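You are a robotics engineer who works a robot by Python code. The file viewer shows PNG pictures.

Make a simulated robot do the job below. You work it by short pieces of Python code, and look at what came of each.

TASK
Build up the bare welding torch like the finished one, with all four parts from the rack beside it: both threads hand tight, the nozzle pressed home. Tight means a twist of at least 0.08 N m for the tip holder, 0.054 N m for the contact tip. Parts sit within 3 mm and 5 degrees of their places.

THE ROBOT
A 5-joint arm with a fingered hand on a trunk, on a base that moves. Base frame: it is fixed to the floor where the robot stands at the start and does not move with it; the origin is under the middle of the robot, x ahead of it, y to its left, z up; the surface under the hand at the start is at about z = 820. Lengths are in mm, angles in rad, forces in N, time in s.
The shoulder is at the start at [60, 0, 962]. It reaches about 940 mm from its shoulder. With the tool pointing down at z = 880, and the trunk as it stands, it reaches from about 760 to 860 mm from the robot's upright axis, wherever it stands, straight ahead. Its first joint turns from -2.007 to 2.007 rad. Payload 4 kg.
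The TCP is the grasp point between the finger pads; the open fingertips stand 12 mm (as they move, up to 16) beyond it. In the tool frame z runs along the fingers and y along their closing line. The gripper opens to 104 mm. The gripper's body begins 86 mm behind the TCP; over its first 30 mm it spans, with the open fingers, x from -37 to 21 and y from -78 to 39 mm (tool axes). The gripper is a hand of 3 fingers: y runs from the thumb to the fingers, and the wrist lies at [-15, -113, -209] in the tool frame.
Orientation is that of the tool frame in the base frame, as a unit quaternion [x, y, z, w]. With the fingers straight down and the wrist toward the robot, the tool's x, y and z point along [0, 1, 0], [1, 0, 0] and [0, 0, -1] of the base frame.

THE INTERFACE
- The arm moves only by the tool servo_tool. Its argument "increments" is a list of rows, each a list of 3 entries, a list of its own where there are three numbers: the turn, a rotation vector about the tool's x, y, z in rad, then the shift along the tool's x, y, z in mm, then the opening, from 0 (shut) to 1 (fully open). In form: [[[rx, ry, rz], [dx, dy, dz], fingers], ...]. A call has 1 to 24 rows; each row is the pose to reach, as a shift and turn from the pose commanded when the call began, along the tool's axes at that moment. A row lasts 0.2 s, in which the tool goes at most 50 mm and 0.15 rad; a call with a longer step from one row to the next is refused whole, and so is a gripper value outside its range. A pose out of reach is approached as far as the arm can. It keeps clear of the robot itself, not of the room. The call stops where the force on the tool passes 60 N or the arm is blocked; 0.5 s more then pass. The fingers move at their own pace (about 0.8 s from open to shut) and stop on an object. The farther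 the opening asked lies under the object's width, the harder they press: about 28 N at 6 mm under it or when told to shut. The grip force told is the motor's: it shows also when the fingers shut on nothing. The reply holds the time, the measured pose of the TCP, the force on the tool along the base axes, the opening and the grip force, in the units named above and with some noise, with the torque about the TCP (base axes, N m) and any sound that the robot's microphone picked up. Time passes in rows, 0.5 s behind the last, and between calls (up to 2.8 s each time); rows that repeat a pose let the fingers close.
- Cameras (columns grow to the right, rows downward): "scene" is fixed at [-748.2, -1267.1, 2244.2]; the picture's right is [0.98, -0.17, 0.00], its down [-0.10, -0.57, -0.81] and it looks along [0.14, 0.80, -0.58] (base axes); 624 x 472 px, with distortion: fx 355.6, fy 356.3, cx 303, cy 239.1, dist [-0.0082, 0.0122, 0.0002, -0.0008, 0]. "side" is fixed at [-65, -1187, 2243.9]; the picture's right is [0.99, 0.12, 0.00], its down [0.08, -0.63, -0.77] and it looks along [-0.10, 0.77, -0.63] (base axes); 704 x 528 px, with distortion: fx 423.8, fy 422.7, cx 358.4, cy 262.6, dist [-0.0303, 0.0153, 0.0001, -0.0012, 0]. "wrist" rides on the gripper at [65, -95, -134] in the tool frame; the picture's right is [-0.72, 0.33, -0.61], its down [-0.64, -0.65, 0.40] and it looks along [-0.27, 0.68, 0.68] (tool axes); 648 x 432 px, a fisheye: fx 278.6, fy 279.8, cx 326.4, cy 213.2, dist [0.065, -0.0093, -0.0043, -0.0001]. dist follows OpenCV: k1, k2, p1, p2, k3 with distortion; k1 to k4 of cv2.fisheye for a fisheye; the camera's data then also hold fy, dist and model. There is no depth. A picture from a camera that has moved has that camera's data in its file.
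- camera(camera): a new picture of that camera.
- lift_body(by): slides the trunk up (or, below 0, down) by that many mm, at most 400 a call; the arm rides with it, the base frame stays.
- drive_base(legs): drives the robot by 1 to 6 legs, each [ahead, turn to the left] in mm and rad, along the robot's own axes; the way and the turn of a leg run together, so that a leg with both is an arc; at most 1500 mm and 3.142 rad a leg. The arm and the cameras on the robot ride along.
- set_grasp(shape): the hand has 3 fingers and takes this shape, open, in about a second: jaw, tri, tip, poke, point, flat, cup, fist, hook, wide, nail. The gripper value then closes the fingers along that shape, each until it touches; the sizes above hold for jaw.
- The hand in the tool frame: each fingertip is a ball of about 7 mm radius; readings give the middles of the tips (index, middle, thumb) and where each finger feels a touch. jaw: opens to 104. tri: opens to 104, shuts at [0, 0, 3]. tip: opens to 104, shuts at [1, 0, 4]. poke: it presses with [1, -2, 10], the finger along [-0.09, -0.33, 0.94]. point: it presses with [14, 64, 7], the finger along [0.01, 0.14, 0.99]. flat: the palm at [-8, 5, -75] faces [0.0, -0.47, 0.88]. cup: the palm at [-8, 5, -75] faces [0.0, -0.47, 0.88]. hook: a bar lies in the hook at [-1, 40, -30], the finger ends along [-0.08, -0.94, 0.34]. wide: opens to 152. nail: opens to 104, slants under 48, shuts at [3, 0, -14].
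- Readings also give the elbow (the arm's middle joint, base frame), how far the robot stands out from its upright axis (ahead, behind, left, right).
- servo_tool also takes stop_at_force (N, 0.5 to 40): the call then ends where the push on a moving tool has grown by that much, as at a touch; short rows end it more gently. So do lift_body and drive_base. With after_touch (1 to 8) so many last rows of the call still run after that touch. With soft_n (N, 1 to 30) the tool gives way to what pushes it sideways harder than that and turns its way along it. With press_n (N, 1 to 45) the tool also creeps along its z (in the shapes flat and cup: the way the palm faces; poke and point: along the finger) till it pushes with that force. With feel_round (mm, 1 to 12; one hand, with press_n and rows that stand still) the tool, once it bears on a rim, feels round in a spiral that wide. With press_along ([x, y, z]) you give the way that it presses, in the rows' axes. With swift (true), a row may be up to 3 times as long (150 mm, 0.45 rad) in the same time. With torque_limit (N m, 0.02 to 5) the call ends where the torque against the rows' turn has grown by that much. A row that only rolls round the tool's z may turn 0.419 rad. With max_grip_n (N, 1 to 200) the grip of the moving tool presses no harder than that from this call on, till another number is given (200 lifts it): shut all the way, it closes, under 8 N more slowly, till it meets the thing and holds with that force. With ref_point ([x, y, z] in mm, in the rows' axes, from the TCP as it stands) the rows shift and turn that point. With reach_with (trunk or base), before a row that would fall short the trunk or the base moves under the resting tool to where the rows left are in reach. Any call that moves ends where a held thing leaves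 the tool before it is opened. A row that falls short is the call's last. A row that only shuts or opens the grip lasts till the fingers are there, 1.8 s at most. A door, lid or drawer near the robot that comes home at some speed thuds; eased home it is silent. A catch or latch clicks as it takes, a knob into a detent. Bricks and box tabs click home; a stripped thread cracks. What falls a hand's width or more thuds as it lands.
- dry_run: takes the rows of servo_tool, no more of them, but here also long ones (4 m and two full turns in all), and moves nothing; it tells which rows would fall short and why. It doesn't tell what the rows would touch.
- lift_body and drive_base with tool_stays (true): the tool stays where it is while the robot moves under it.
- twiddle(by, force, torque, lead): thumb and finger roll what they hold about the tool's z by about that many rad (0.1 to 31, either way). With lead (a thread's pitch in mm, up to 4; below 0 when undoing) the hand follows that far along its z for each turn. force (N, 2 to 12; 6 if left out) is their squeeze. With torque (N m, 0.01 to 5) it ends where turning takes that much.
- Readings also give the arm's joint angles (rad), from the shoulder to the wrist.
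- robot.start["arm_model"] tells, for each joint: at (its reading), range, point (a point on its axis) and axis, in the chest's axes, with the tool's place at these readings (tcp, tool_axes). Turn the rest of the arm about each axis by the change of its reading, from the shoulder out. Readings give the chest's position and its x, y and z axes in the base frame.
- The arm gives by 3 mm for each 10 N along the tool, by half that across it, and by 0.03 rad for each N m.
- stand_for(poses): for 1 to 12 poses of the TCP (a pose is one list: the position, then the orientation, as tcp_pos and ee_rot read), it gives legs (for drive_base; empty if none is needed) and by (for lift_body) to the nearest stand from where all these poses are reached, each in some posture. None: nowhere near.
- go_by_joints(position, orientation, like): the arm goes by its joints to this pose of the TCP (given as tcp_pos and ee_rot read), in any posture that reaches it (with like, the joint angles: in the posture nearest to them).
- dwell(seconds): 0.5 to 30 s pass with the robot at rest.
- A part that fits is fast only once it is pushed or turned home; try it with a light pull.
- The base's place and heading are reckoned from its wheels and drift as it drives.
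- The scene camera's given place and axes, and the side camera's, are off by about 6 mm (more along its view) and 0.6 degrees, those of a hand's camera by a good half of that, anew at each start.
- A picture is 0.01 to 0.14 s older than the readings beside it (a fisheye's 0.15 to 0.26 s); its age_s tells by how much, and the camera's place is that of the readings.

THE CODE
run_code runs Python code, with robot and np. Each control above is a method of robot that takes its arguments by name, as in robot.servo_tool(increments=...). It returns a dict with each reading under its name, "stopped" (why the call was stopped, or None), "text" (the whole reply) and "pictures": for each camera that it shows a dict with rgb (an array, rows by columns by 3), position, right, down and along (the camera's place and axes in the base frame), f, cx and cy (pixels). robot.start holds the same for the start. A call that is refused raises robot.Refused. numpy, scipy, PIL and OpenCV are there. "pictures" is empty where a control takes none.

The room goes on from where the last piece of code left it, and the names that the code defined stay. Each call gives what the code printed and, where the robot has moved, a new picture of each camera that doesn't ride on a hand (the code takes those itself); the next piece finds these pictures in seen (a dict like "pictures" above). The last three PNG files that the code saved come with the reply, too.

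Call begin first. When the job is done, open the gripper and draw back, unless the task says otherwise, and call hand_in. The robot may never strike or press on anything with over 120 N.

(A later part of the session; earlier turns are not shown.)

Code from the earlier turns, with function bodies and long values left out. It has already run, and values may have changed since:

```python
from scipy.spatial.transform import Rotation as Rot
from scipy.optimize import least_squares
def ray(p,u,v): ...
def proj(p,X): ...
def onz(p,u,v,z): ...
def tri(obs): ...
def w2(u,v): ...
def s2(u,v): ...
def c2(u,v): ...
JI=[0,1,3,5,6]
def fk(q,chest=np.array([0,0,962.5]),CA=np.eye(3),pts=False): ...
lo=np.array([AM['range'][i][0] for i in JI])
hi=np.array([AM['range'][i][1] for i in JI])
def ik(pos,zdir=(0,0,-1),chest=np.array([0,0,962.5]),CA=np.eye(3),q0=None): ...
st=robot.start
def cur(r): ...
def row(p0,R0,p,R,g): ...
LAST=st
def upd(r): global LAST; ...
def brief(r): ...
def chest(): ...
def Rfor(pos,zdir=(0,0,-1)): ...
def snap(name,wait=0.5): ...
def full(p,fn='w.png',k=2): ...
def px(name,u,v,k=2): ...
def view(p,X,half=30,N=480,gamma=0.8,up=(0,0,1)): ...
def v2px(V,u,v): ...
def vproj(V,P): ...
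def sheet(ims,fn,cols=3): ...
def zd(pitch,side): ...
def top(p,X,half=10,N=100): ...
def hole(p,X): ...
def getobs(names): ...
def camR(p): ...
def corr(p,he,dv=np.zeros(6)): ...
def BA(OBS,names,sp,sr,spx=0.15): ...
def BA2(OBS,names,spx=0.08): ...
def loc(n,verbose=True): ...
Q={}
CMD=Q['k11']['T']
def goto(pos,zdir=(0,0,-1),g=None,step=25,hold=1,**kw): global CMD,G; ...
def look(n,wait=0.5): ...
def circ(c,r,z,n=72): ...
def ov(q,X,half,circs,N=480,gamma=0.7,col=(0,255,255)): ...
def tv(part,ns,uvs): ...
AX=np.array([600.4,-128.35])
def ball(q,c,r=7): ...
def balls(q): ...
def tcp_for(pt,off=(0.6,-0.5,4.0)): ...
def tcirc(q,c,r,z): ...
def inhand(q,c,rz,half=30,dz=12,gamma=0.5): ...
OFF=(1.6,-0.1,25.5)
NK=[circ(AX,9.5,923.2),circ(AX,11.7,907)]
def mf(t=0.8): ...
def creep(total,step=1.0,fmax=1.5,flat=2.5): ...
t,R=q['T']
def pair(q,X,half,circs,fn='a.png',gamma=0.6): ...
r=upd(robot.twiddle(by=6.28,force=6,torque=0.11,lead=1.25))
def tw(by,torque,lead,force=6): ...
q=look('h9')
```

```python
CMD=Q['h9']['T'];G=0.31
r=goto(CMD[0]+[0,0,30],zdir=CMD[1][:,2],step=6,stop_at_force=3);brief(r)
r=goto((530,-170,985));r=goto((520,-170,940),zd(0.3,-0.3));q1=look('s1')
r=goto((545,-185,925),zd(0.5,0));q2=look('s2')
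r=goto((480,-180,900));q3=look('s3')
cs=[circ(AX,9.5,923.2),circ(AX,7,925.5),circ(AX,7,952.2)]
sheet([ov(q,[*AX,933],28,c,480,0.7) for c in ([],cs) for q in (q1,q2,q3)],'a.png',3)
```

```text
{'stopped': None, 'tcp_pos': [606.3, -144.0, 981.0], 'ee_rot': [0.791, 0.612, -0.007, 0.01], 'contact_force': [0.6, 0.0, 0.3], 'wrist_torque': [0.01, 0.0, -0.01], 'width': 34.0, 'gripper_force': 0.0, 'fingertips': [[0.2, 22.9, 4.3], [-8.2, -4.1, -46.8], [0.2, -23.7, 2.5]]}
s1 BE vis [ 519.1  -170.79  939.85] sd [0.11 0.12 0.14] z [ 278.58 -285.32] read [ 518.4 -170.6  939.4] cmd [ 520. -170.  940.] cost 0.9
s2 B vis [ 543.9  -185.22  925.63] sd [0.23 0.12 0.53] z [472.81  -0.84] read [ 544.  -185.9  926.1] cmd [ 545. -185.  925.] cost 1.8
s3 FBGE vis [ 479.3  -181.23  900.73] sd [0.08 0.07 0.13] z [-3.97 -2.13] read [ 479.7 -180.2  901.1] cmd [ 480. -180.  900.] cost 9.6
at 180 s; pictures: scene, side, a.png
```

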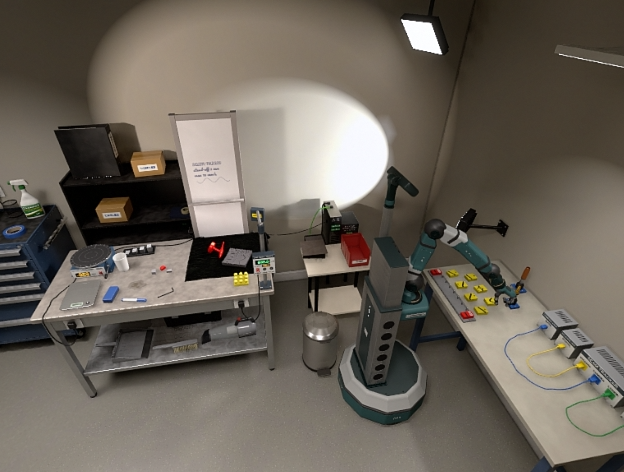

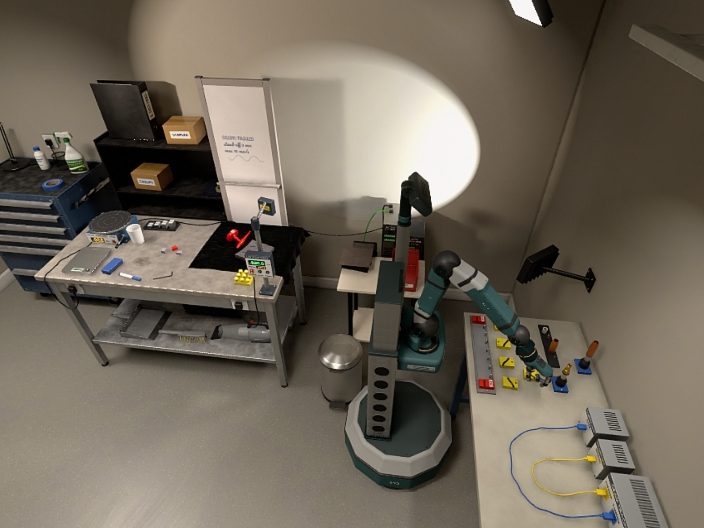

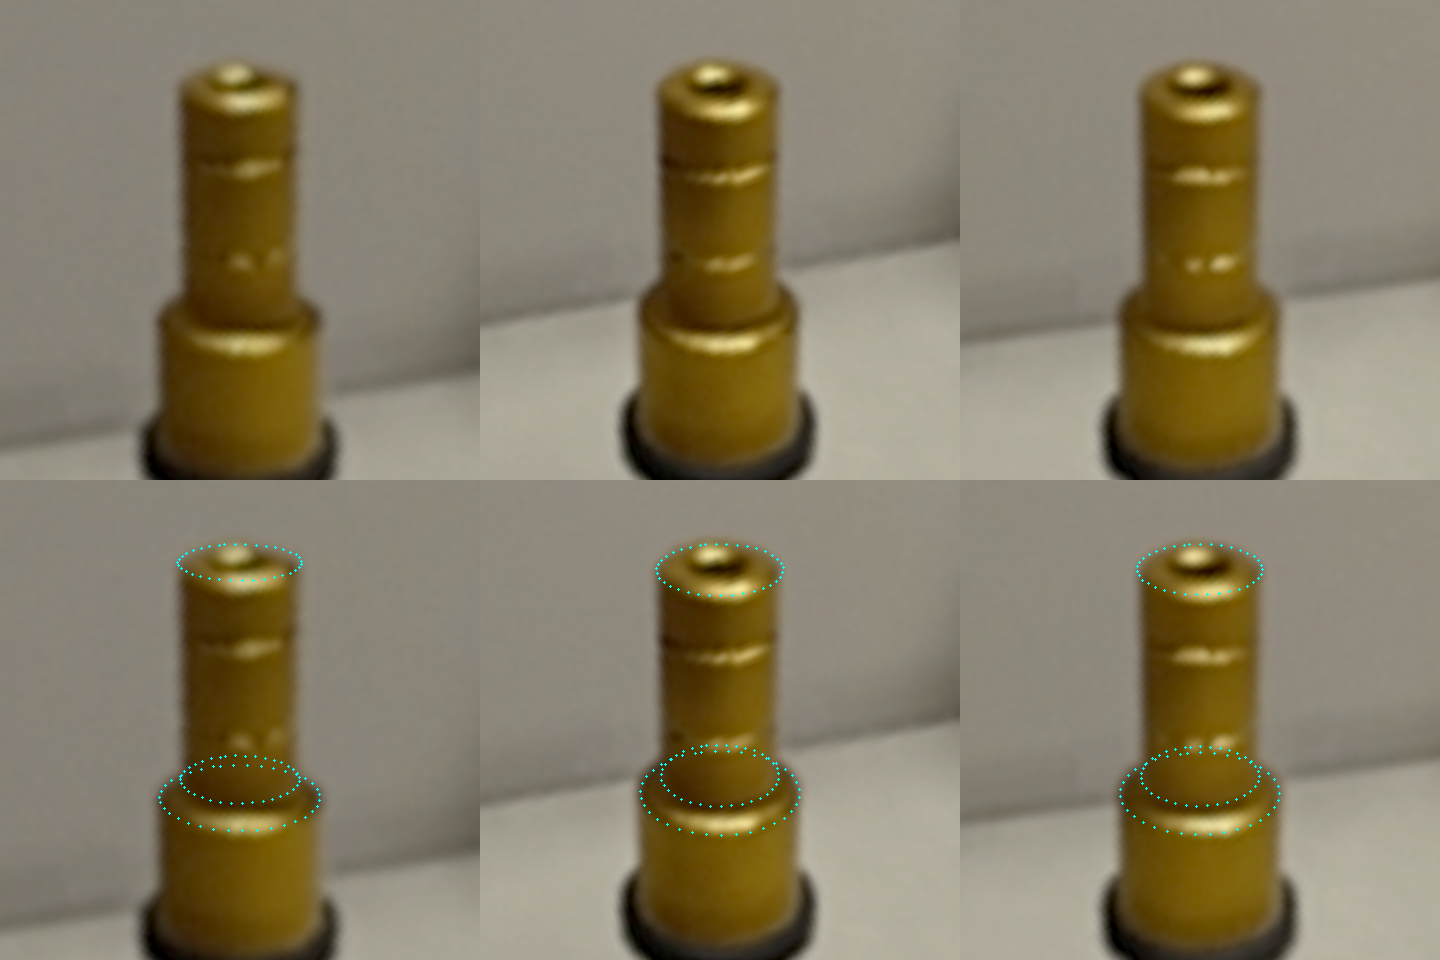

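```python
PO=np.array([0.9,-0.5,4.0])
def pose_yaw(P,dpsi,off=None):
    off=PO if off is None else np.array(off)
    P=np.array(P,float);R0=Rfor(tcp_for(P,off));psi=np.arctan2(R0[1,1],R0[0,1])+dpsi
    yd=np.array([np.cos(psi),np.sin(psi),0]);c,CA=chest()
    q0,_=ik(P,(0,0,-1),c,CA,LAST['joint angles'])
    def f(x):
        q=np.zeros(7);q[JI]=x;p,R=fk(q,c,CA);return np.r_[p+R@off-P,300*(R[:,1]-yd)]
    s=least_squares(f,q0[JI],bounds=(lo,hi));assert np.linalg.norm(s.fun)<0.3,s.fun
    q=np.zeros(7);q[JI]=s.x;p,R=fk(q,c,CA);return p,R,q
for d in [0.3,0.15,0,-0.15,-0.3]:
    p_,R_,q_=pose_yaw([*AX,948],d);print(d,p_,R_[:,2],q_[JI])
def mt(n=8):
    L=[]
    for i in range(n):
        r=upd(robot.dwell(seconds=0.5));L.append(np.r_[r['mean force'],np.array(r['wrist_torque'])*1000])
    L=np.array(L);return L.mean(0)
G=0.31
goto((520,-170,990));p_,R_,_=pose_yaw([*AX,975],0.2);goto(p_,R_[:,2]);
p_,R_,_=pose_yaw([*AX,948],0.2);r=goto(p_,R_[:,2],step=5,stop_at_force=3);brief(r)
q=look('g1');t,R=q['T'];print('pinch',t+R@PO,'y',R[:,1])
T0=mt(16);print('tare',T0)
pair(q,[*AX,940],30,[circ(AX,7,952.3)]+balls(q))
```

```text
0.3 [ 600.9  -128.36  952.1 ] [ 0.01 -0.21 -0.98] [ 0.24  0.21  1.84  0.42 -0.35]
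0.15 [ 600.84 -128.88  952.07] [-0.01 -0.1  -0.99] [ 0.25  0.21  1.82  0.46 -0.17]
0 [ 600.65 -129.35  952.  ] [-0. -0. -1.] [ 0.26  0.21  1.82  0.46 -0.  ]
-0.15 [ 600.33 -129.76  951.88] [ 0.04  0.1  -0.99] [0.27 0.21 1.84 0.44 0.17]
-0.3 [ 599.89 -130.09  951.71] [ 0.11  0.18 -0.98] [0.28 0.19 1.88 0.4  0.35]
{'stopped': None, 'tcp_pos': [600.7, -129.0, 952.5], 'ee_rot': [0.727, 0.683, -0.052, 0.046], 'contact_force': [0.3, 0.6, 0.0], 'wrist_torque': [0.03, 0.0, 0.01], 'width': 34.0, 'gripper_force': 0.1, 'fingertips': [[0.2, 22.9, 4.3], [-8.2, -4.1, -46.8], [0.2, -23.7, 2.5]]}
g1 B vis [ 600.49 -129.32  952.45] sd [0.14 0.2  0.55] z [ -13.72 -138.4 ] read [ 600.6 -129.1  952.5] cmd [ 600.88 -128.71  952.09] cost 1.4
pinch [ 599.99 -128.96  948.37] y [ 1.   -0.06 -0.01]
tare [-0.04 -0.02 -0.03  6.88 -0.62  7.5 ]
at 192 s; pictures: scene, side, a.png
```

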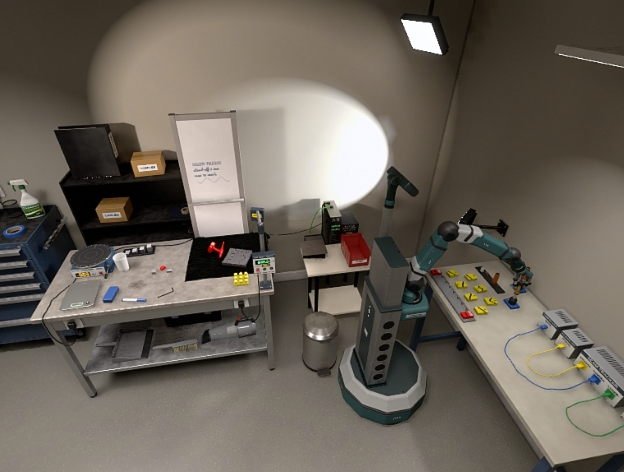

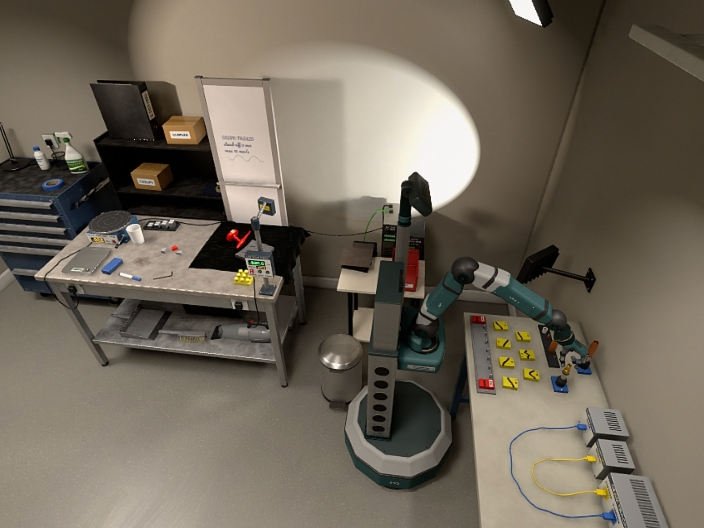

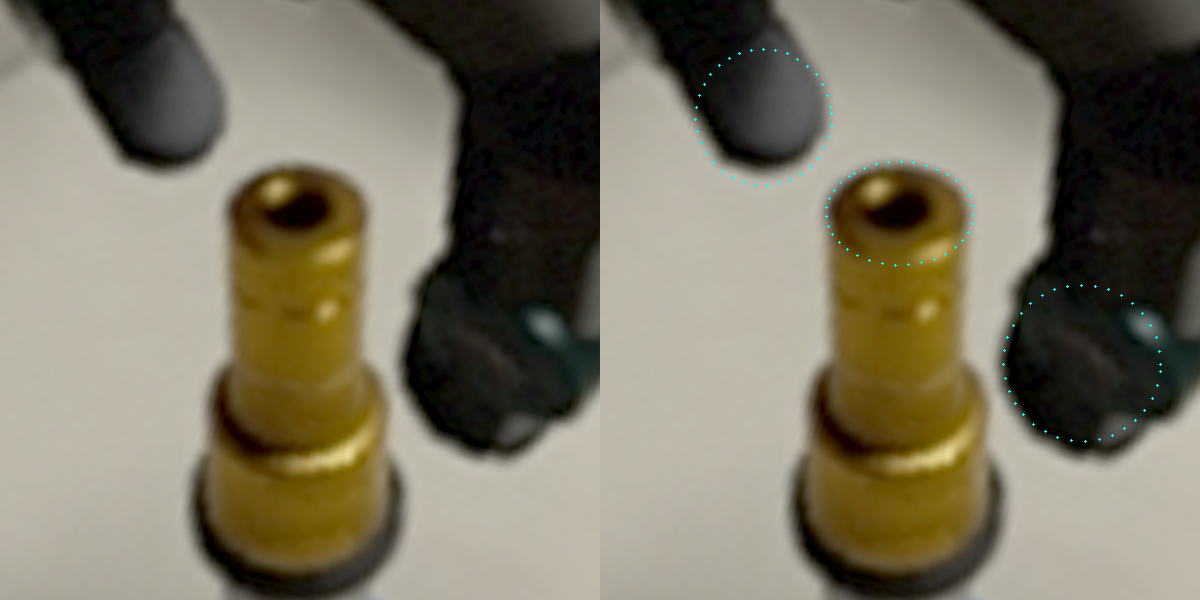

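```python
BIAS=np.array([0.4,0.6,-0.6])
def setpose(p,R,g=None,n=1,hold=0,**kw):
    global CMD,G
    if g is not None: G=g
    p0,R0=CMD;rv=Rot.from_matrix(R0.T@R).as_rotvec();dp=R0.T@(p-p0)
    rows=[[list(map(float,rv*(i+1)/n)),list(map(float,dp*(i+1)/n)),float(G)] for i in range(n)]
    rows+=[rows[-1]]*hold
    r=upd(robot.servo_tool(increments=rows,**kw));CMD=(p,R)
    if r['stopped']: print('STOP',r['stopped']);CMD=cur(r)
    return r
def extra(r):
    return {k:r[k] for k in r if k not in st and k not in ('touch','mean force',"joints allow a turn about the tool's z of")}
P=np.r_[AX,948]+BIAS
p_,R_,_=pose_yaw(P,0.2);setpose(p_,R_,g=0.2,hold=3)
r=setpose(p_,R_,g=0.0,hold=6,max_grip_n=18);brief(r)
m=mt(8);print('gripped',m,LAST.get('touch'))
def turn(P,ds,lim,n=8):
    for d in ds:
        p_,R_,_=pose_yaw(P,d);r=setpose(p_,R_,n=2);e=extra(r);m=mt(n)
        print('d %.2f'%d,'F',m[:3],'T',m[3:].round(0),'w',LAST['width'],LAST['gripper_force'],'tips',LAST['fingertips'][0],LAST['fingertips'][2],'touch',LAST.get('touch'),e)
        if abs(m[5])>lim or np.linalg.norm(m[:3])>12 or r['stopped']: break
    return d
DL=turn(P,np.arange(0.15,-0.11,-0.05),85)
```

```text
{'stopped': None, 'tcp_pos': [599.3, -119.2, 950.0], 'ee_rot': [0.724, 0.686, -0.053, 0.044], 'contact_force': [-1.6, 25.9, -0.6], 'wrist_torque': [0.05, 0.01, 0.02], 'width': 5.8, 'gripper_force': 18.0, 'fingertips': [[2.9, -3.2, -1.8], [-9.6, -1.9, -59.0], [-0.1, -8.1, 1.0]]}
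gripped [-3.58 14.05  1.   18.75 13.75  3.75] [[1.8, -5.2, -0.4], None, [-4.9, -1.6, 0.4]]
d 0.15 F [-6.55 -1.08  6.21] T [ 4. 29. 14.] w 0.0 18.4 tips [4.9, -10.7, -1.7] [-8.5, -0.8, 0.8] touch [[2.9, -4.4, 0.0], None, [-3.6, -1.2, -1.0]] {}
d 0.10 F [-6.04 -0.15  6.13] T [ 1. 29. 16.] w 0.0 17.9 tips [4.9, -10.7, -1.7] [-8.5, -0.8, 0.8] touch [[2.5, -5.3, -0.1], None, [-2.6, -1.7, -0.3]] {}
d 0.05 F [-6.51 -0.17  6.12] T [-6. 41. 21.] w 0.0 17.8 tips [4.9, -10.7, -1.7] [-8.5, -0.8, 0.8] touch [[2.0, -4.5, -0.4], None, [-3.4, -2.2, -0.2]] {}
d -0.00 F [-6.88 -0.45  6.03] T [ 1. 15. 22.] w 0.0 17.8 tips [4.9, -10.7, -1.7] [-8.5, -0.8, 0.8] touch [[2.3, -4.9, 0.0], None, [-3.5, -2.1, -2.2]] {}
d -0.05 F [-6.96 -0.63  5.74] T [-1. 18. 18.] w 0.0 17.8 tips [4.9, -10.7, -1.7] [-8.5, -0.8, 0.8] touch [[1.8, -4.7, 0.7], None, [-3.4, -2.8, -2.0]] {}
d -0.10 F [-6.93 -0.74  3.85] T [ 1. 19.  9.] w 0.0 18.1 tips [4.9, -10.7, -1.7] [-8.5, -0.8, 0.8] touch [[1.5, -4.7, -0.1], None, [-2.2, -2.5, -2.5]] {}
at 229 s; pictures: scene, side
```

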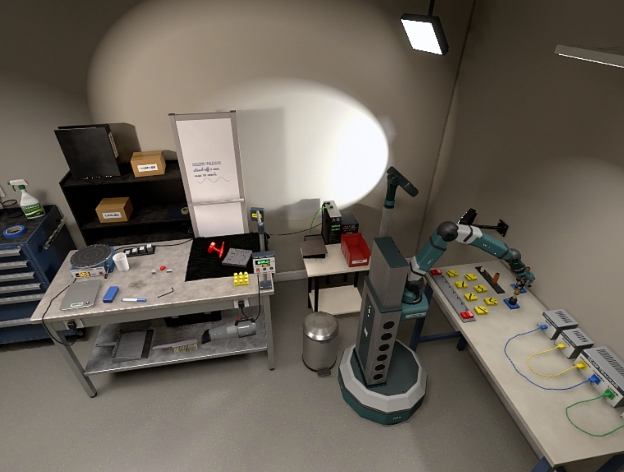

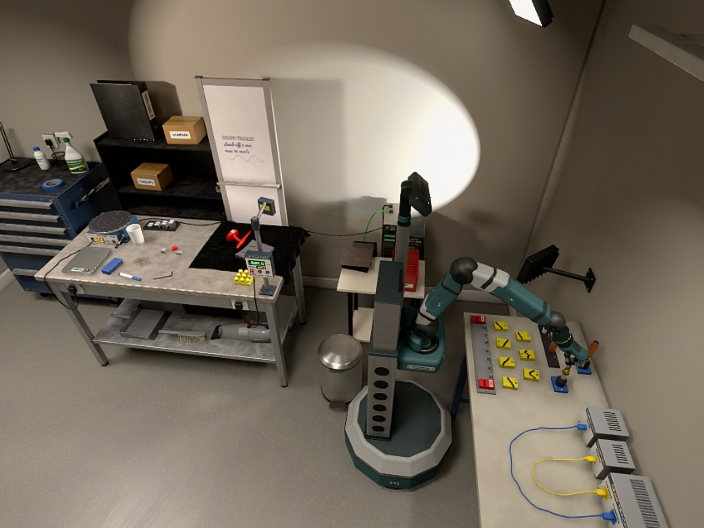

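```python
q=look('g2');brief(LAST)
pair(q,[*AX,940],35,[circ(AX,7,952.3),circ(AX,9.5,923.5)]+balls(q),gamma=0.5)
```

```text
g2 FB vis [ 598.34 -129.6   954.35] sd [0.14 0.16 0.24] z [17.33 64.45] read [ 598.1 -129.9  953.8] cmd [ 600.85 -129.03  951.33] cost 3.5
{'stopped': None, 'tcp_pos': [598.1, -129.9, 953.8], 'ee_rot': [0.821, 0.57, 0.026, -0.022], 'contact_force': [-7.2, -0.9, 4.5], 'wrist_torque': [0.0, 0.01, -0.02], 'width': 0.0, 'gripper_force': 18.1, 'fingertips': [[4.9, -10.7, -1.7], [-8.4, -3.1, -48.0], [-8.5, -0.8, 0.8]]}
at 230 s; pictures: scene, side, a.png
```

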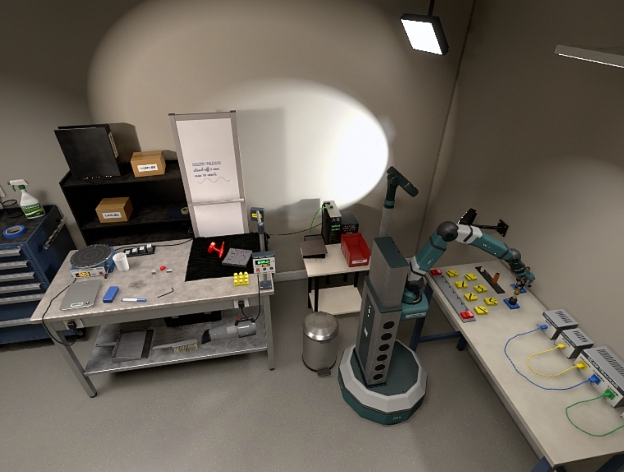

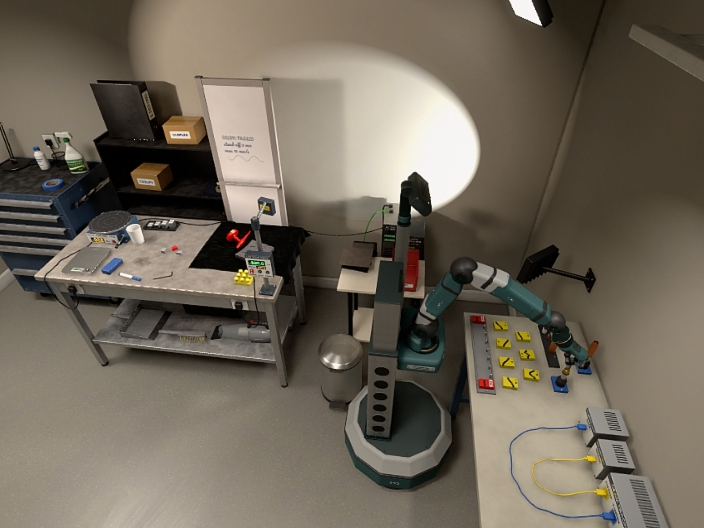

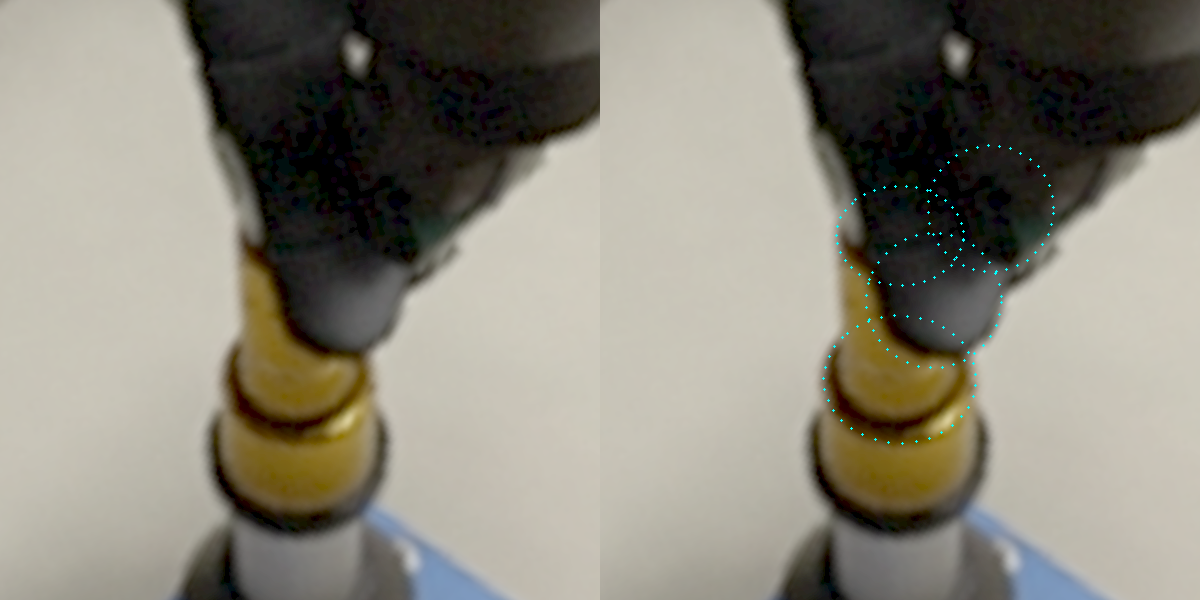

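```python
r=setpose(CMD[0]+[0,0,20],CMD[1],n=5,hold=1,stop_at_force=10);brief(r)
r=setpose(CMD[0]+[0,0,5],CMD[1],g=0.3,n=1,hold=6);brief(r)
P=np.r_[AX,945]+BIAS
p_,R_,_=pose_yaw(P+[0,0,25],0.0);goto(p_,R_[:,2])
p_,R_,_=pose_yaw(P,0.0);r=goto(p_,R_[:,2],step=5,stop_at_force=3)
r=setpose(*CMD,g=0.2,hold=4);brief(r)
q=look('g3');t,R=q['T'];print('pinch',t+R@PO,'axis in tool',R.T@(np.r_[AX,945]-t))
pair(q,[*AX,940],30,[circ(AX,7,952.3),circ(AX,9.5,923.5)]+balls(q),gamma=0.5)
```

```text
STOP stopped in row 5: the held thing left the tool; the commanded pose is now the measured one
{'stopped': 'stopped in row 5: the held thing left the tool; the commanded pose is now the measured one', 'tcp_pos': [599.8, -130.5, 964.5], 'ee_rot': [0.821, 0.57, 0.025, -0.021], 'contact_force': [0.2, -0.4, -0.7], 'wrist_torque': [-0.01, 0.0, 0.01], 'width': 0.0, 'gripper_force': 18.2, 'fingertips': [[3.6, -9.6, -0.5], [-9.1, -1.6, -50.6], [-5.1, 4.5, -0.2]]}
{'stopped': None, 'tcp_pos': [599.7, -129.8, 969.1], 'ee_rot': [0.821, 0.57, 0.025, -0.022], 'contact_force': [0.2, -0.1, -0.1], 'wrist_torque': [0.03, 0.02, -0.01], 'width': 31.6, 'gripper_force': 0.1, 'fingertips': [[0.0, 21.8, 3.9], [-9.0, -2.4, -47.4], [-0.2, -23.3, 2.6]]}
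{'stopped': None, 'tcp_pos': [601.6, -128.4, 947.9], 'ee_rot': [0.794, 0.608, 0.002, 0.001], 'contact_force': [-0.1, 0.8, -0.5], 'wrist_torque': [0.0, -0.01, 0.02], 'width': 19.2, 'gripper_force': 0.0, 'fingertips': [[0.1, 16.6, 3.7], [-8.6, -4.5, -46.8], [0.7, -17.6, 3.4]]}
g3 FB vis [ 601.36 -128.64  948.07] sd [0.13 0.15 0.23] z [2.77 1.14] read [ 601.6 -128.4  947.9] cmd [ 601.05 -128.75  948.4 ] cost 3.6
pinch [ 601.12 -127.63  944.07] axis in tool [ 0.02 -1.01  3.07]
at 237 s; pictures: scene, side, a.png
```

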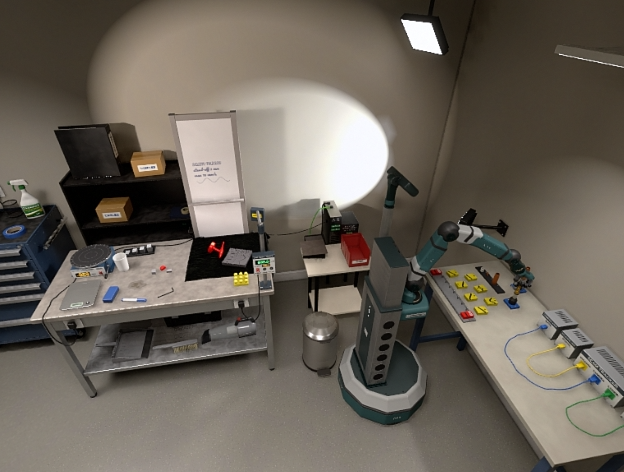

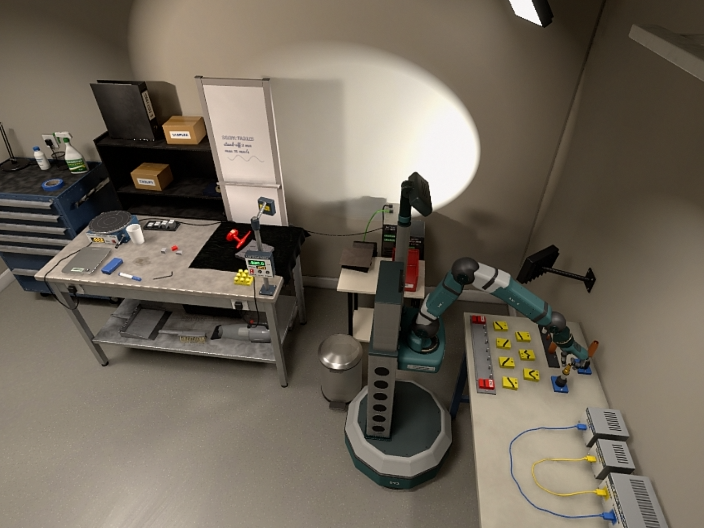

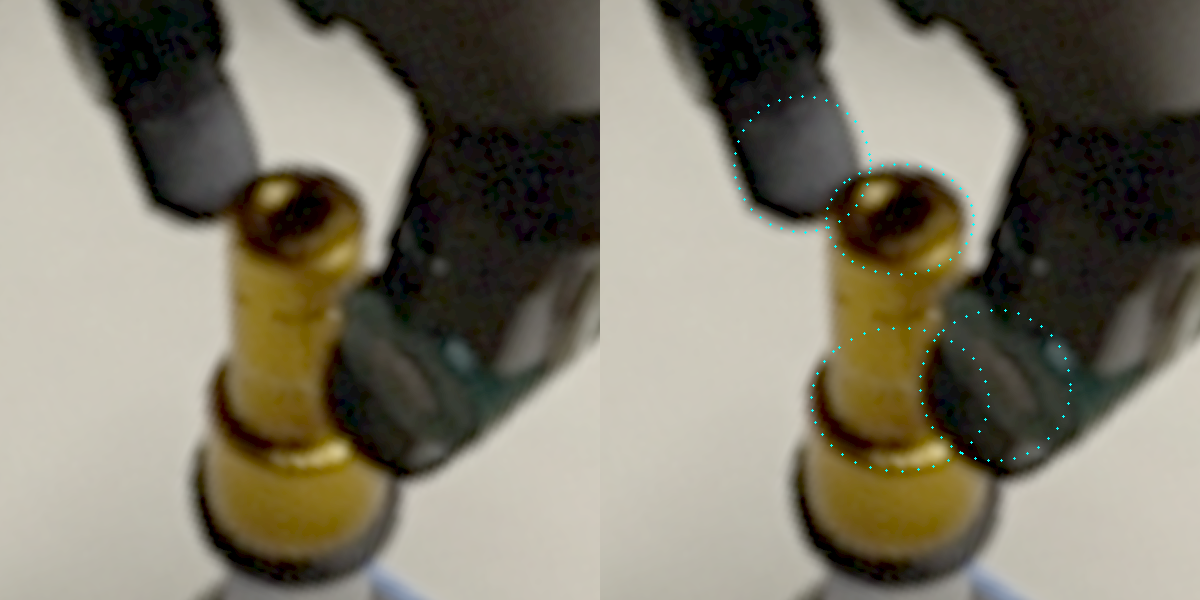

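```python
PO=np.array([1.3,-0.45,4.0])
def recenter(q,target):
    t,R=q['T'];return np.array(target)-(t+R@PO)
P=CMD[0]+CMD[1]@PO+recenter(q,[*AX,945]);print(P)
p_,R_,_=pose_yaw(P,0.0);setpose(p_,R_,hold=1);q=look('g4');print(recenter(q,[*AX,945]))
def status(tag,n=4):
    m=mt(n);R=CMD[1]
    print(tag,'Ftool',R.T@m[:3],'T',m[3:].round(0),'w',LAST['width'],LAST['gripper_force'],'tips',LAST['fingertips'][0],LAST['fingertips'][2],'touch',LAST.get('touch'));return m
for gf in [5,7.5,10,12]:
    r=setpose(*CMD,g=0.0,hold=6,max_grip_n=gf);m=status('grip %g'%gf)
    if np.linalg.norm(m[:3])>4: break
```

```text
[ 600.07 -128.46  945.33]
g4 FB vis [ 600.05 -129.51  948.36] sd [0.13 0.15 0.23] z [3.45 0.7 ] read [ 600.2 -128.8  948.4] cmd [ 600.17 -129.84  949.33] cost 2.2
[ 0.43 -0.21  0.63]
grip 5 Ftool [-0.12  0.7   0.14] T [ 0. -5. -5.] w 7.8 5.4 tips [1.2, 10.6, 4.3] [0.1, -12.7, 3.2] touch [[0.7, 6.3, 4.5], None, [0.8, -8.2, 2.8]]
grip 7.5 Ftool [-1.01  1.12  0.06] T [  0. -18.  -8.] w 6.4 7.9 tips [0.7, 10.5, 3.6] [0.1, -12.7, 3.2] touch [[1.1, 6.3, 3.6], None, [0.8, -7.9, 2.8]]
grip 10 Ftool [-2.92  0.55 -0.15] T [-18.  15. -10.] w 5.6 9.9 tips [1.9, 11.5, 5.0] [1.1, -13.5, 2.8] touch [[3.6, 5.9, 5.0], None, [2.1, -7.5, 3.1]]
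grip 12 Ftool [-2.93  0.26 -0.  ] T [ -8. -30.  12.] w 5.5 11.2 tips [1.4, 10.6, 5.6] [0.8, -11.7, 2.1] touch [[0.4, 5.3, 5.4], None, [1.6, -7.1, 2.8]]
at 253 s; pictures: scene, side
```

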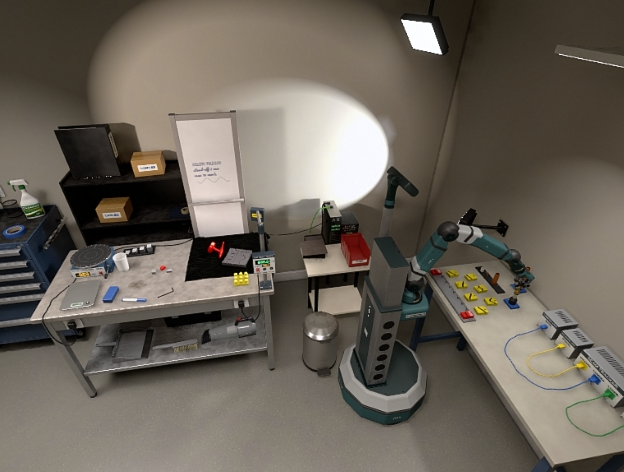

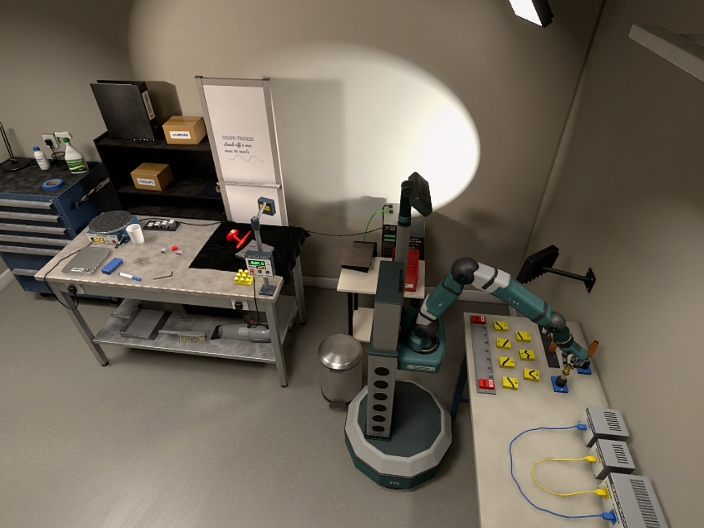

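```python
m=status('wait',6)
P=P+CMD[1]@np.array([-0.8,0,0]);p_,R_,_=pose_yaw(P,0.0);setpose(p_,R_,hold=1);m=status('shift',6)
def turn(ds,lim,n=8,gain=0.2):
    global P
    for d in ds:
        p_,R_,_=pose_yaw(P,d);r=setpose(p_,R_,n=2);m=status('d %.2f'%d,n);e=extra(r)
        if e: print(e)
        if abs(m[5])>lim or np.linalg.norm(m[:3])>7 or r['stopped']: break
        P=P+np.clip(gain*m[:3],-0.6,0.6)
    return d
DL=turn(np.arange(-0.05,-0.31,-0.05),85)
```

```text
wait Ftool [-2.41  1.   -0.13] T [-23.  -7. -12.] w 6.1 11.6 tips [0.7, 10.1, 4.0] [-0.3, -13.5, 3.0] touch [[0.2, 6.2, 3.4], None, [1.0, -8.3, 3.2]]
shift Ftool [-0.83  0.47 -0.14] T [-15. -13.  -7.] w 6.6 12.4 tips [0.7, 10.1, 4.0] [-0.3, -13.5, 3.0] touch [[2.1, 6.2, 4.3], None, [1.3, -8.2, 3.4]]
d -0.05 Ftool [-0.6   0.84 -0.17] T [ -1. -15.   4.] w 7.4 12.1 tips [0.7, 10.1, 4.0] [-0.3, -12.1, 2.0] touch [[1.9, 5.5, 4.3], None, [1.0, -6.2, 3.4]]
d -0.10 Ftool [-0.81  0.24 -0.39] T [-21.  -5.   2.] w 7.1 12.0 tips [0.7, 10.1, 4.0] [0.1, -13.6, 2.8] touch [[1.1, 7.0, 4.2], None, [0.9, -8.1, 3.5]]
d -0.15 Ftool [-0.7   0.36 -0.12] T [-31. -14.  14.] w 7.1 12.1 tips [0.7, 10.1, 4.0] [0.1, -13.6, 2.8] touch [[1.8, 6.7, 3.6], None, [1.3, -8.4, 2.9]]
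d -0.20 Ftool [0.82 0.94 0.19] T [-24.  -5.   5.] w 7.3 11.8 tips [0.7, 10.1, 4.0] [0.1, -13.6, 2.8] touch [[0.4, 5.4, 4.2], None, [1.0, -8.6, 3.3]]
d -0.25 Ftool [-0.84 -0.12 -0.38] T [-20.   1.  20.] w 7.0 11.4 tips [1.7, 9.5, 3.2] [0.0, -13.2, 2.8] touch [[2.1, 5.4, 4.1], None, [2.1, -8.2, 3.3]]
d -0.30 Ftool [-1.95 -0.09 -0.48] T [-20.  -2.   9.] w 6.6 12.2 tips [1.7, 9.5, 3.2] [0.9, -13.1, 3.6] touch [[2.7, 5.5, 3.9], None, [1.6, -7.6, 3.4]]
at 288 s; pictures: scene, side
```

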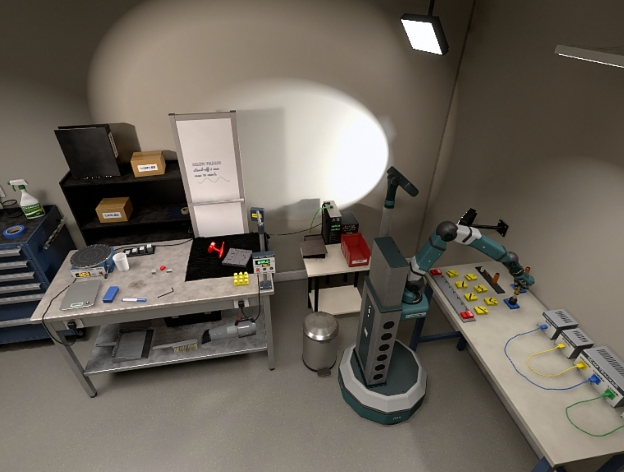

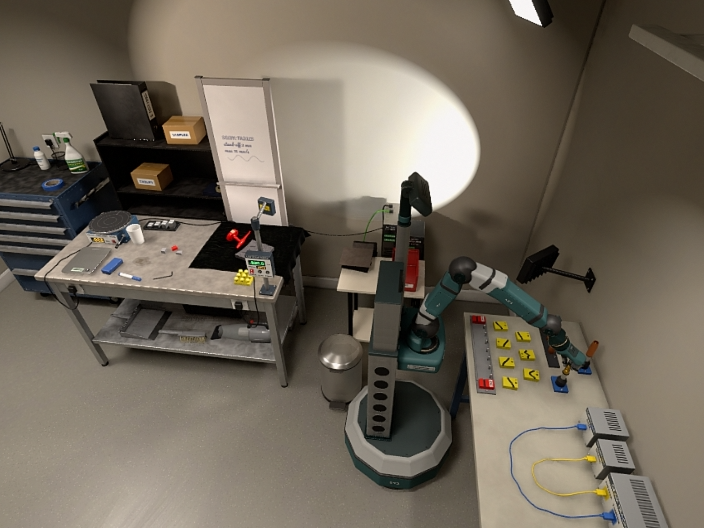

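```python
r=setpose(*CMD,g=0.22,hold=5);brief(r)
P=np.array([600.3,-128.6,945.5])
for d in (-0.2,-0.1,0):
    p_,R_,_=pose_yaw(P,d);setpose(p_,R_,n=2)
q=look('g5');print(recenter(q,[*AX,945]))
ims=[ov(q,[*AX,940],25,[circ(AX,7,952.3)],600,0.6)]
r=tw(3.14,None,1.0,force=8) if False else upd(robot.twiddle(by=3.14,force=8,lead=1.0))
print(r['text'])
q=look('g6');print(recenter(q,[*AX,945]))
ims.append(ov(q,[*AX,940],25,[circ(AX,7,952.3)],600,0.6));sheet(ims,'a.png',2)
```

```text
{'stopped': None, 'tcp_pos': [598.6, -131.3, 948.9], 'ee_rot': [0.871, 0.48, 0.094, -0.054], 'contact_force': [-0.2, 0.2, 0.2], 'wrist_torque': [0.02, -0.02, -0.01], 'width': 20.9, 'gripper_force': 0.1, 'fingertips': [[-0.6, 19.3, 3.8], [-8.4, -3.6, -48.3], [0.4, -19.5, 3.7]]}
g5 FB vis [ 599.96 -129.53  948.74] sd [0.13 0.15 0.23] z [-1.48  2.44] read [ 599.9 -130.6  948.7] cmd [ 600.4  -129.97  949.5 ] cost 2.1
[ 0.54 -0.2   0.26]
clock: 308.4
tcp_pos: [600.8, -128.9, 947.8]
ee_rot: [0.794, 0.608, 0.0, -0.001]
contact_force: [0.3, -0.4, -0.5]
mean force: [0.47, -0.47, 0.03]
wrist_torque: [0.01, 0.01, -0.01]
width: 12.4
gripper_force: 8.9
shape: tip
fingertips: [[0.6, 11.7, 4.6], [-8.7, -2.3, -58.4], [0.4, -13.2, 2.7]]
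touch: [[1.3, 6.6, 3.9], -, [0.5, -7.8, 3.2]]
joint angles: [0.262, 0.216, 0.0, 1.827, 0.0, 0.454, 0.003]
elbow: [166.6, -26.0, 1285.8]
trunk travel left (down, up): [-475.0, 515.0]
robot x, y, heading: [-0.4, 0.0, 0.002]
stands out: [642.0, 286.0, 326.0, 326.0]
chest position: [0.9, -0.2, 961.3]
chest axes: [[1.0, 0.0, -0.0002], [0.0, 1.0, 0.0001], [0.0002, -0.0001, 1.0]]
fingers rolled: 1.815
strokes: 3
stopped: the wrist has no room to roll
g6 FB vis [ 600.38 -129.37  948.08] sd [0.13 0.15 0.23] z [-0.88  1.61] read [ 600.7 -128.8  948. ] cmd [ 600.4  -129.97  949.5 ] cost 1.5
[ 0.12 -0.36  0.92]
at 309 s; pictures: scene, side, a.png
```

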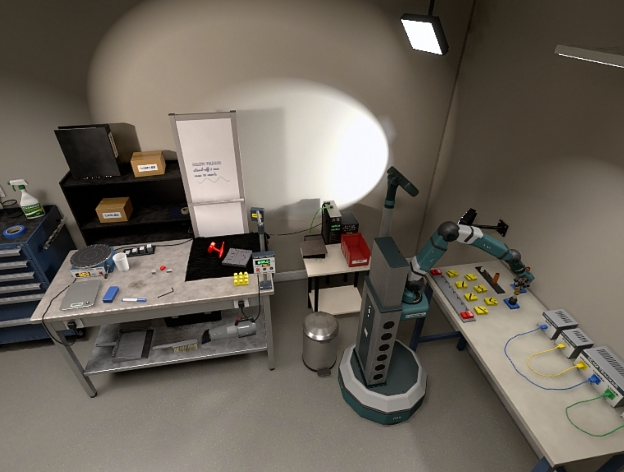

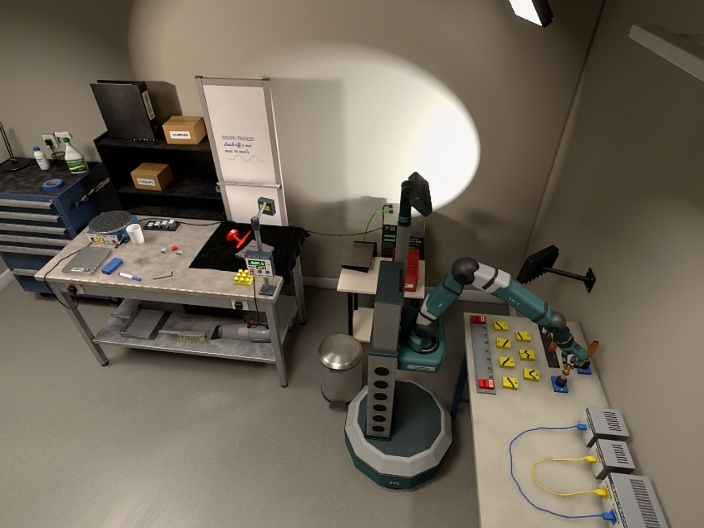

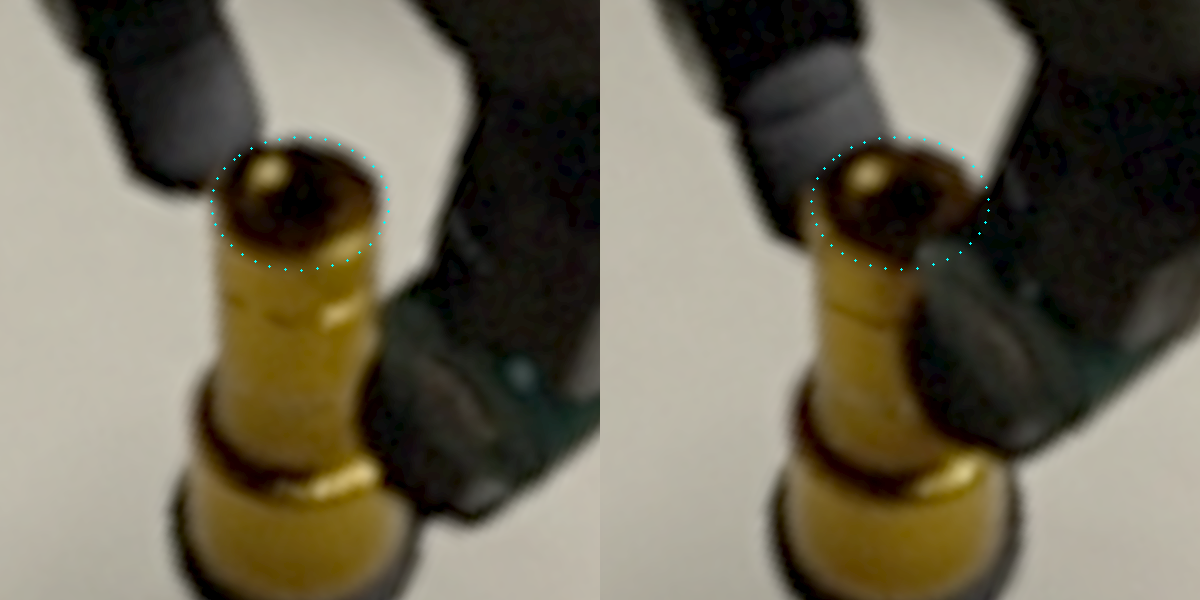

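```python
t,R=Q['g6']['T'];P=t+R@PO+[0.3,-0.3,0.5];CMD=pose_yaw(P,0.0)[:2]
r=setpose(*CMD,g=0.0,hold=4,max_grip_n=12);m=status('grip',6)
P=P+np.clip(0.3*m[:3],-1,1)
DL=turn(np.arange(0,-0.31,-0.05),90)
```

```text
grip Ftool [-0.4  -0.16  0.08] T [-10.   7. -20.] w 10.5 11.9 tips [0.6, 11.7, 4.6] [-0.3, -13.2, 3.0] touch [[2.2, 6.3, 4.0], None, [-0.3, -7.1, 2.5]]
d 0.00 Ftool [-0.4   0.07  0.12] T [ 4. -1. -4.] w 10.5 12.0 tips [0.6, 11.7, 4.6] [-0.3, -13.2, 3.0] touch [[1.1, 6.5, 4.0], None, [0.3, -7.0, 3.3]]
d -0.05 Ftool [ 0.19 -0.34 -0.05] T [5. 5. 9.] w 10.4 11.8 tips [0.6, 11.7, 4.6] [-0.3, -13.2, 3.0] touch [[1.3, 6.1, 3.9], None, [-0.1, -7.7, 2.5]]
d -0.10 Ftool [ 0.02 -0.09 -0.08] T [-11.   8.   6.] w 10.5 12.4 tips [0.6, 11.7, 4.6] [0.4, -12.8, 1.7] touch [[2.1, 5.9, 3.8], None, [0.8, -6.8, 3.7]]
d -0.15 Ftool [ 0.93 -0.8   0.02] T [-16.  -2.  55.] w 10.5 12.1 tips [0.1, 9.8, 4.8] [0.4, -12.8, 1.7] touch [[0.7, 6.1, 3.5], None, [-0.4, -7.6, 2.6]]
d -0.20 Ftool [-1.24  0.69 -0.27] T [-19. -10.  32.] w 11.4 5.7 tips [1.0, 11.1, 4.1] [0.4, -12.8, 1.7] touch [[1.1, 5.9, 3.2], None, [0.6, -8.4, 2.0]]
d -0.25 Ftool [-1.64  0.44 -0.26] T [-18. -10.  24.] w 10.8 5.4 tips [1.0, 11.1, 4.1] [-0.6, -11.9, 3.3] touch [[1.6, 6.0, 3.9], None, [1.0, -7.6, 3.7]]
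d -0.30 Ftool [-1.12 -0.45 -0.16] T [-10.  -1.  20.] w 12.4 5.2 tips [1.0, 11.1, 4.1] [-0.4, -12.9, 2.4] touch [[2.3, 6.3, 4.2], None, [1.4, -7.7, 3.7]]
at 347 s; pictures: scene, side
```

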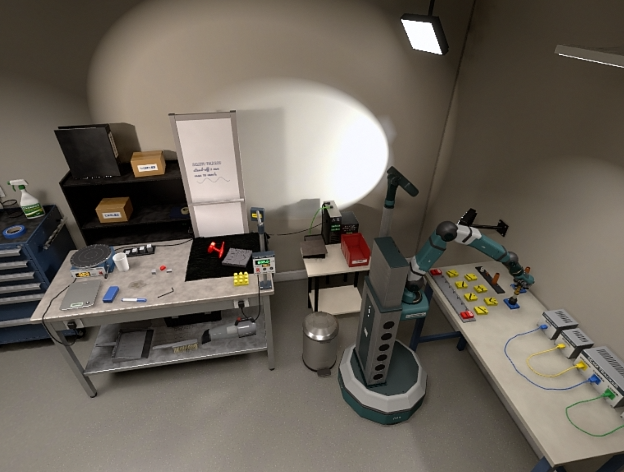

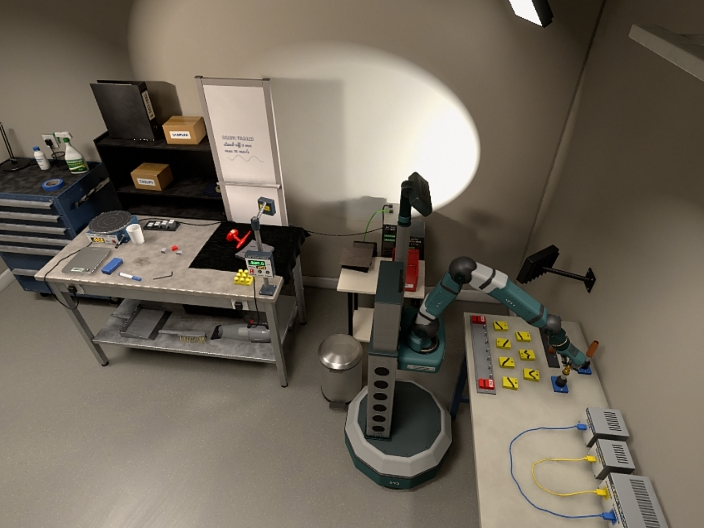

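```python
r=setpose(*CMD,g=0.25,hold=5,max_grip_n=12);brief(r)
r=setpose(CMD[0]+[0,0,35],CMD[1],n=5,stop_at_force=4)
goto((570,-170,995))
ims=[]
for shp in ['tri','jaw','nail']:
    r=upd(robot.set_grasp(shape=shp));G=1.0
    for g in [0.3,0.2,0.14,0.1,0.05]:
        r=setpose(*CMD,g=g,hold=5);upd(robot.dwell(seconds=0.5));print(shp,g,LAST['width'],LAST['gripper_force'],LAST['fingertips'],LAST.get('touch'))
        if g in (0.2,0.1):
            q=loc(snap('sh',0) and 'sh',False);ims.append(view(q,q['T'][0],35,400,0.45)[0])
sheet([ims[i] for i in (0,2,4,1,3,5)],'a.png',3)
```

```text
{'stopped': None, 'tcp_pos': [598.9, -130.4, 948.3], 'ee_rot': [0.869, 0.483, 0.093, -0.051], 'contact_force': [0.2, 0.6, 0.1], 'wrist_torque': [0.01, -0.02, 0.03], 'width': 28.8, 'gripper_force': 0.1, 'fingertips': [[-0.2, 20.3, 4.4], [-7.8, -4.3, -48.3], [-1.4, -20.3, 1.6]]}
tri 0.3 28.8 0.1 [[8.3, 21.9, 4.3], [-9.2, 23.4, 5.1], [0.5, -24.3, 2.6]] None
tri 0.2 20.7 0.2 [[8.8, 18.5, 3.0], [-9.6, 17.2, 4.8], [0.0, -17.7, 2.7]] None
tri 0.14 13.3 0.0 [[8.7, 14.1, 3.1], [-9.1, 13.6, 3.4], [-0.5, -15.9, 3.3]] None
tri 0.1 10.6 0.0 [[9.8, 11.4, 4.6], [-8.9, 12.2, 4.1], [0.1, -13.2, 3.3]] None
tri 0.05 4.8 0.1 [[8.2, 8.9, 4.5], [-8.3, 9.7, 4.1], [0.1, -10.3, 2.7]] None
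jaw 0.3 31.6 0.1 [[5.9, 22.7, 3.4], [-11.4, 23.2, 3.8], [0.5, -24.8, 3.8]] None
jaw 0.2 22.1 0.0 [[5.5, 16.8, 4.1], [-10.8, 18.7, 4.5], [-0.6, -18.1, 3.0]] None
jaw 0.14 13.3 0.0 [[6.4, 14.4, 5.5], [-10.9, 13.3, 3.8], [0.3, -14.9, 3.4]] None
jaw 0.1 11.3 0.1 [[6.6, 12.7, 4.5], [-11.2, 12.1, 3.9], [0.0, -12.5, 2.6]] None
jaw 0.05 6.1 0.0 [[6.1, 9.5, 4.1], [-11.2, 9.7, 3.7], [0.1, -11.6, 3.2]] None
nail 0.3 31.5 0.0 [[2.5, 22.6, -14.4], [-8.4, -4.3, -46.6], [2.3, -24.3, -14.6]] None
nail 0.2 20.9 0.1 [[2.5, 17.5, -14.0], [-9.3, -3.8, -47.4], [2.4, -18.0, -14.4]] None
nail 0.14 14.7 0.1 [[2.7, 14.7, -13.9], [-9.3, -3.8, -47.4], [3.5, -14.8, -14.5]] None
nail 0.1 9.7 0.0 [[4.3, 13.2, -14.5], [-9.3, -3.8, -47.4], [3.1, -12.3, -15.5]] None
nail 0.05 5.7 0.1 [[2.9, 9.8, -13.6], [-8.4, -3.9, -47.9], [2.8, -10.5, -15.1]] None
at 393 s; pictures: scene, side, a.png
```

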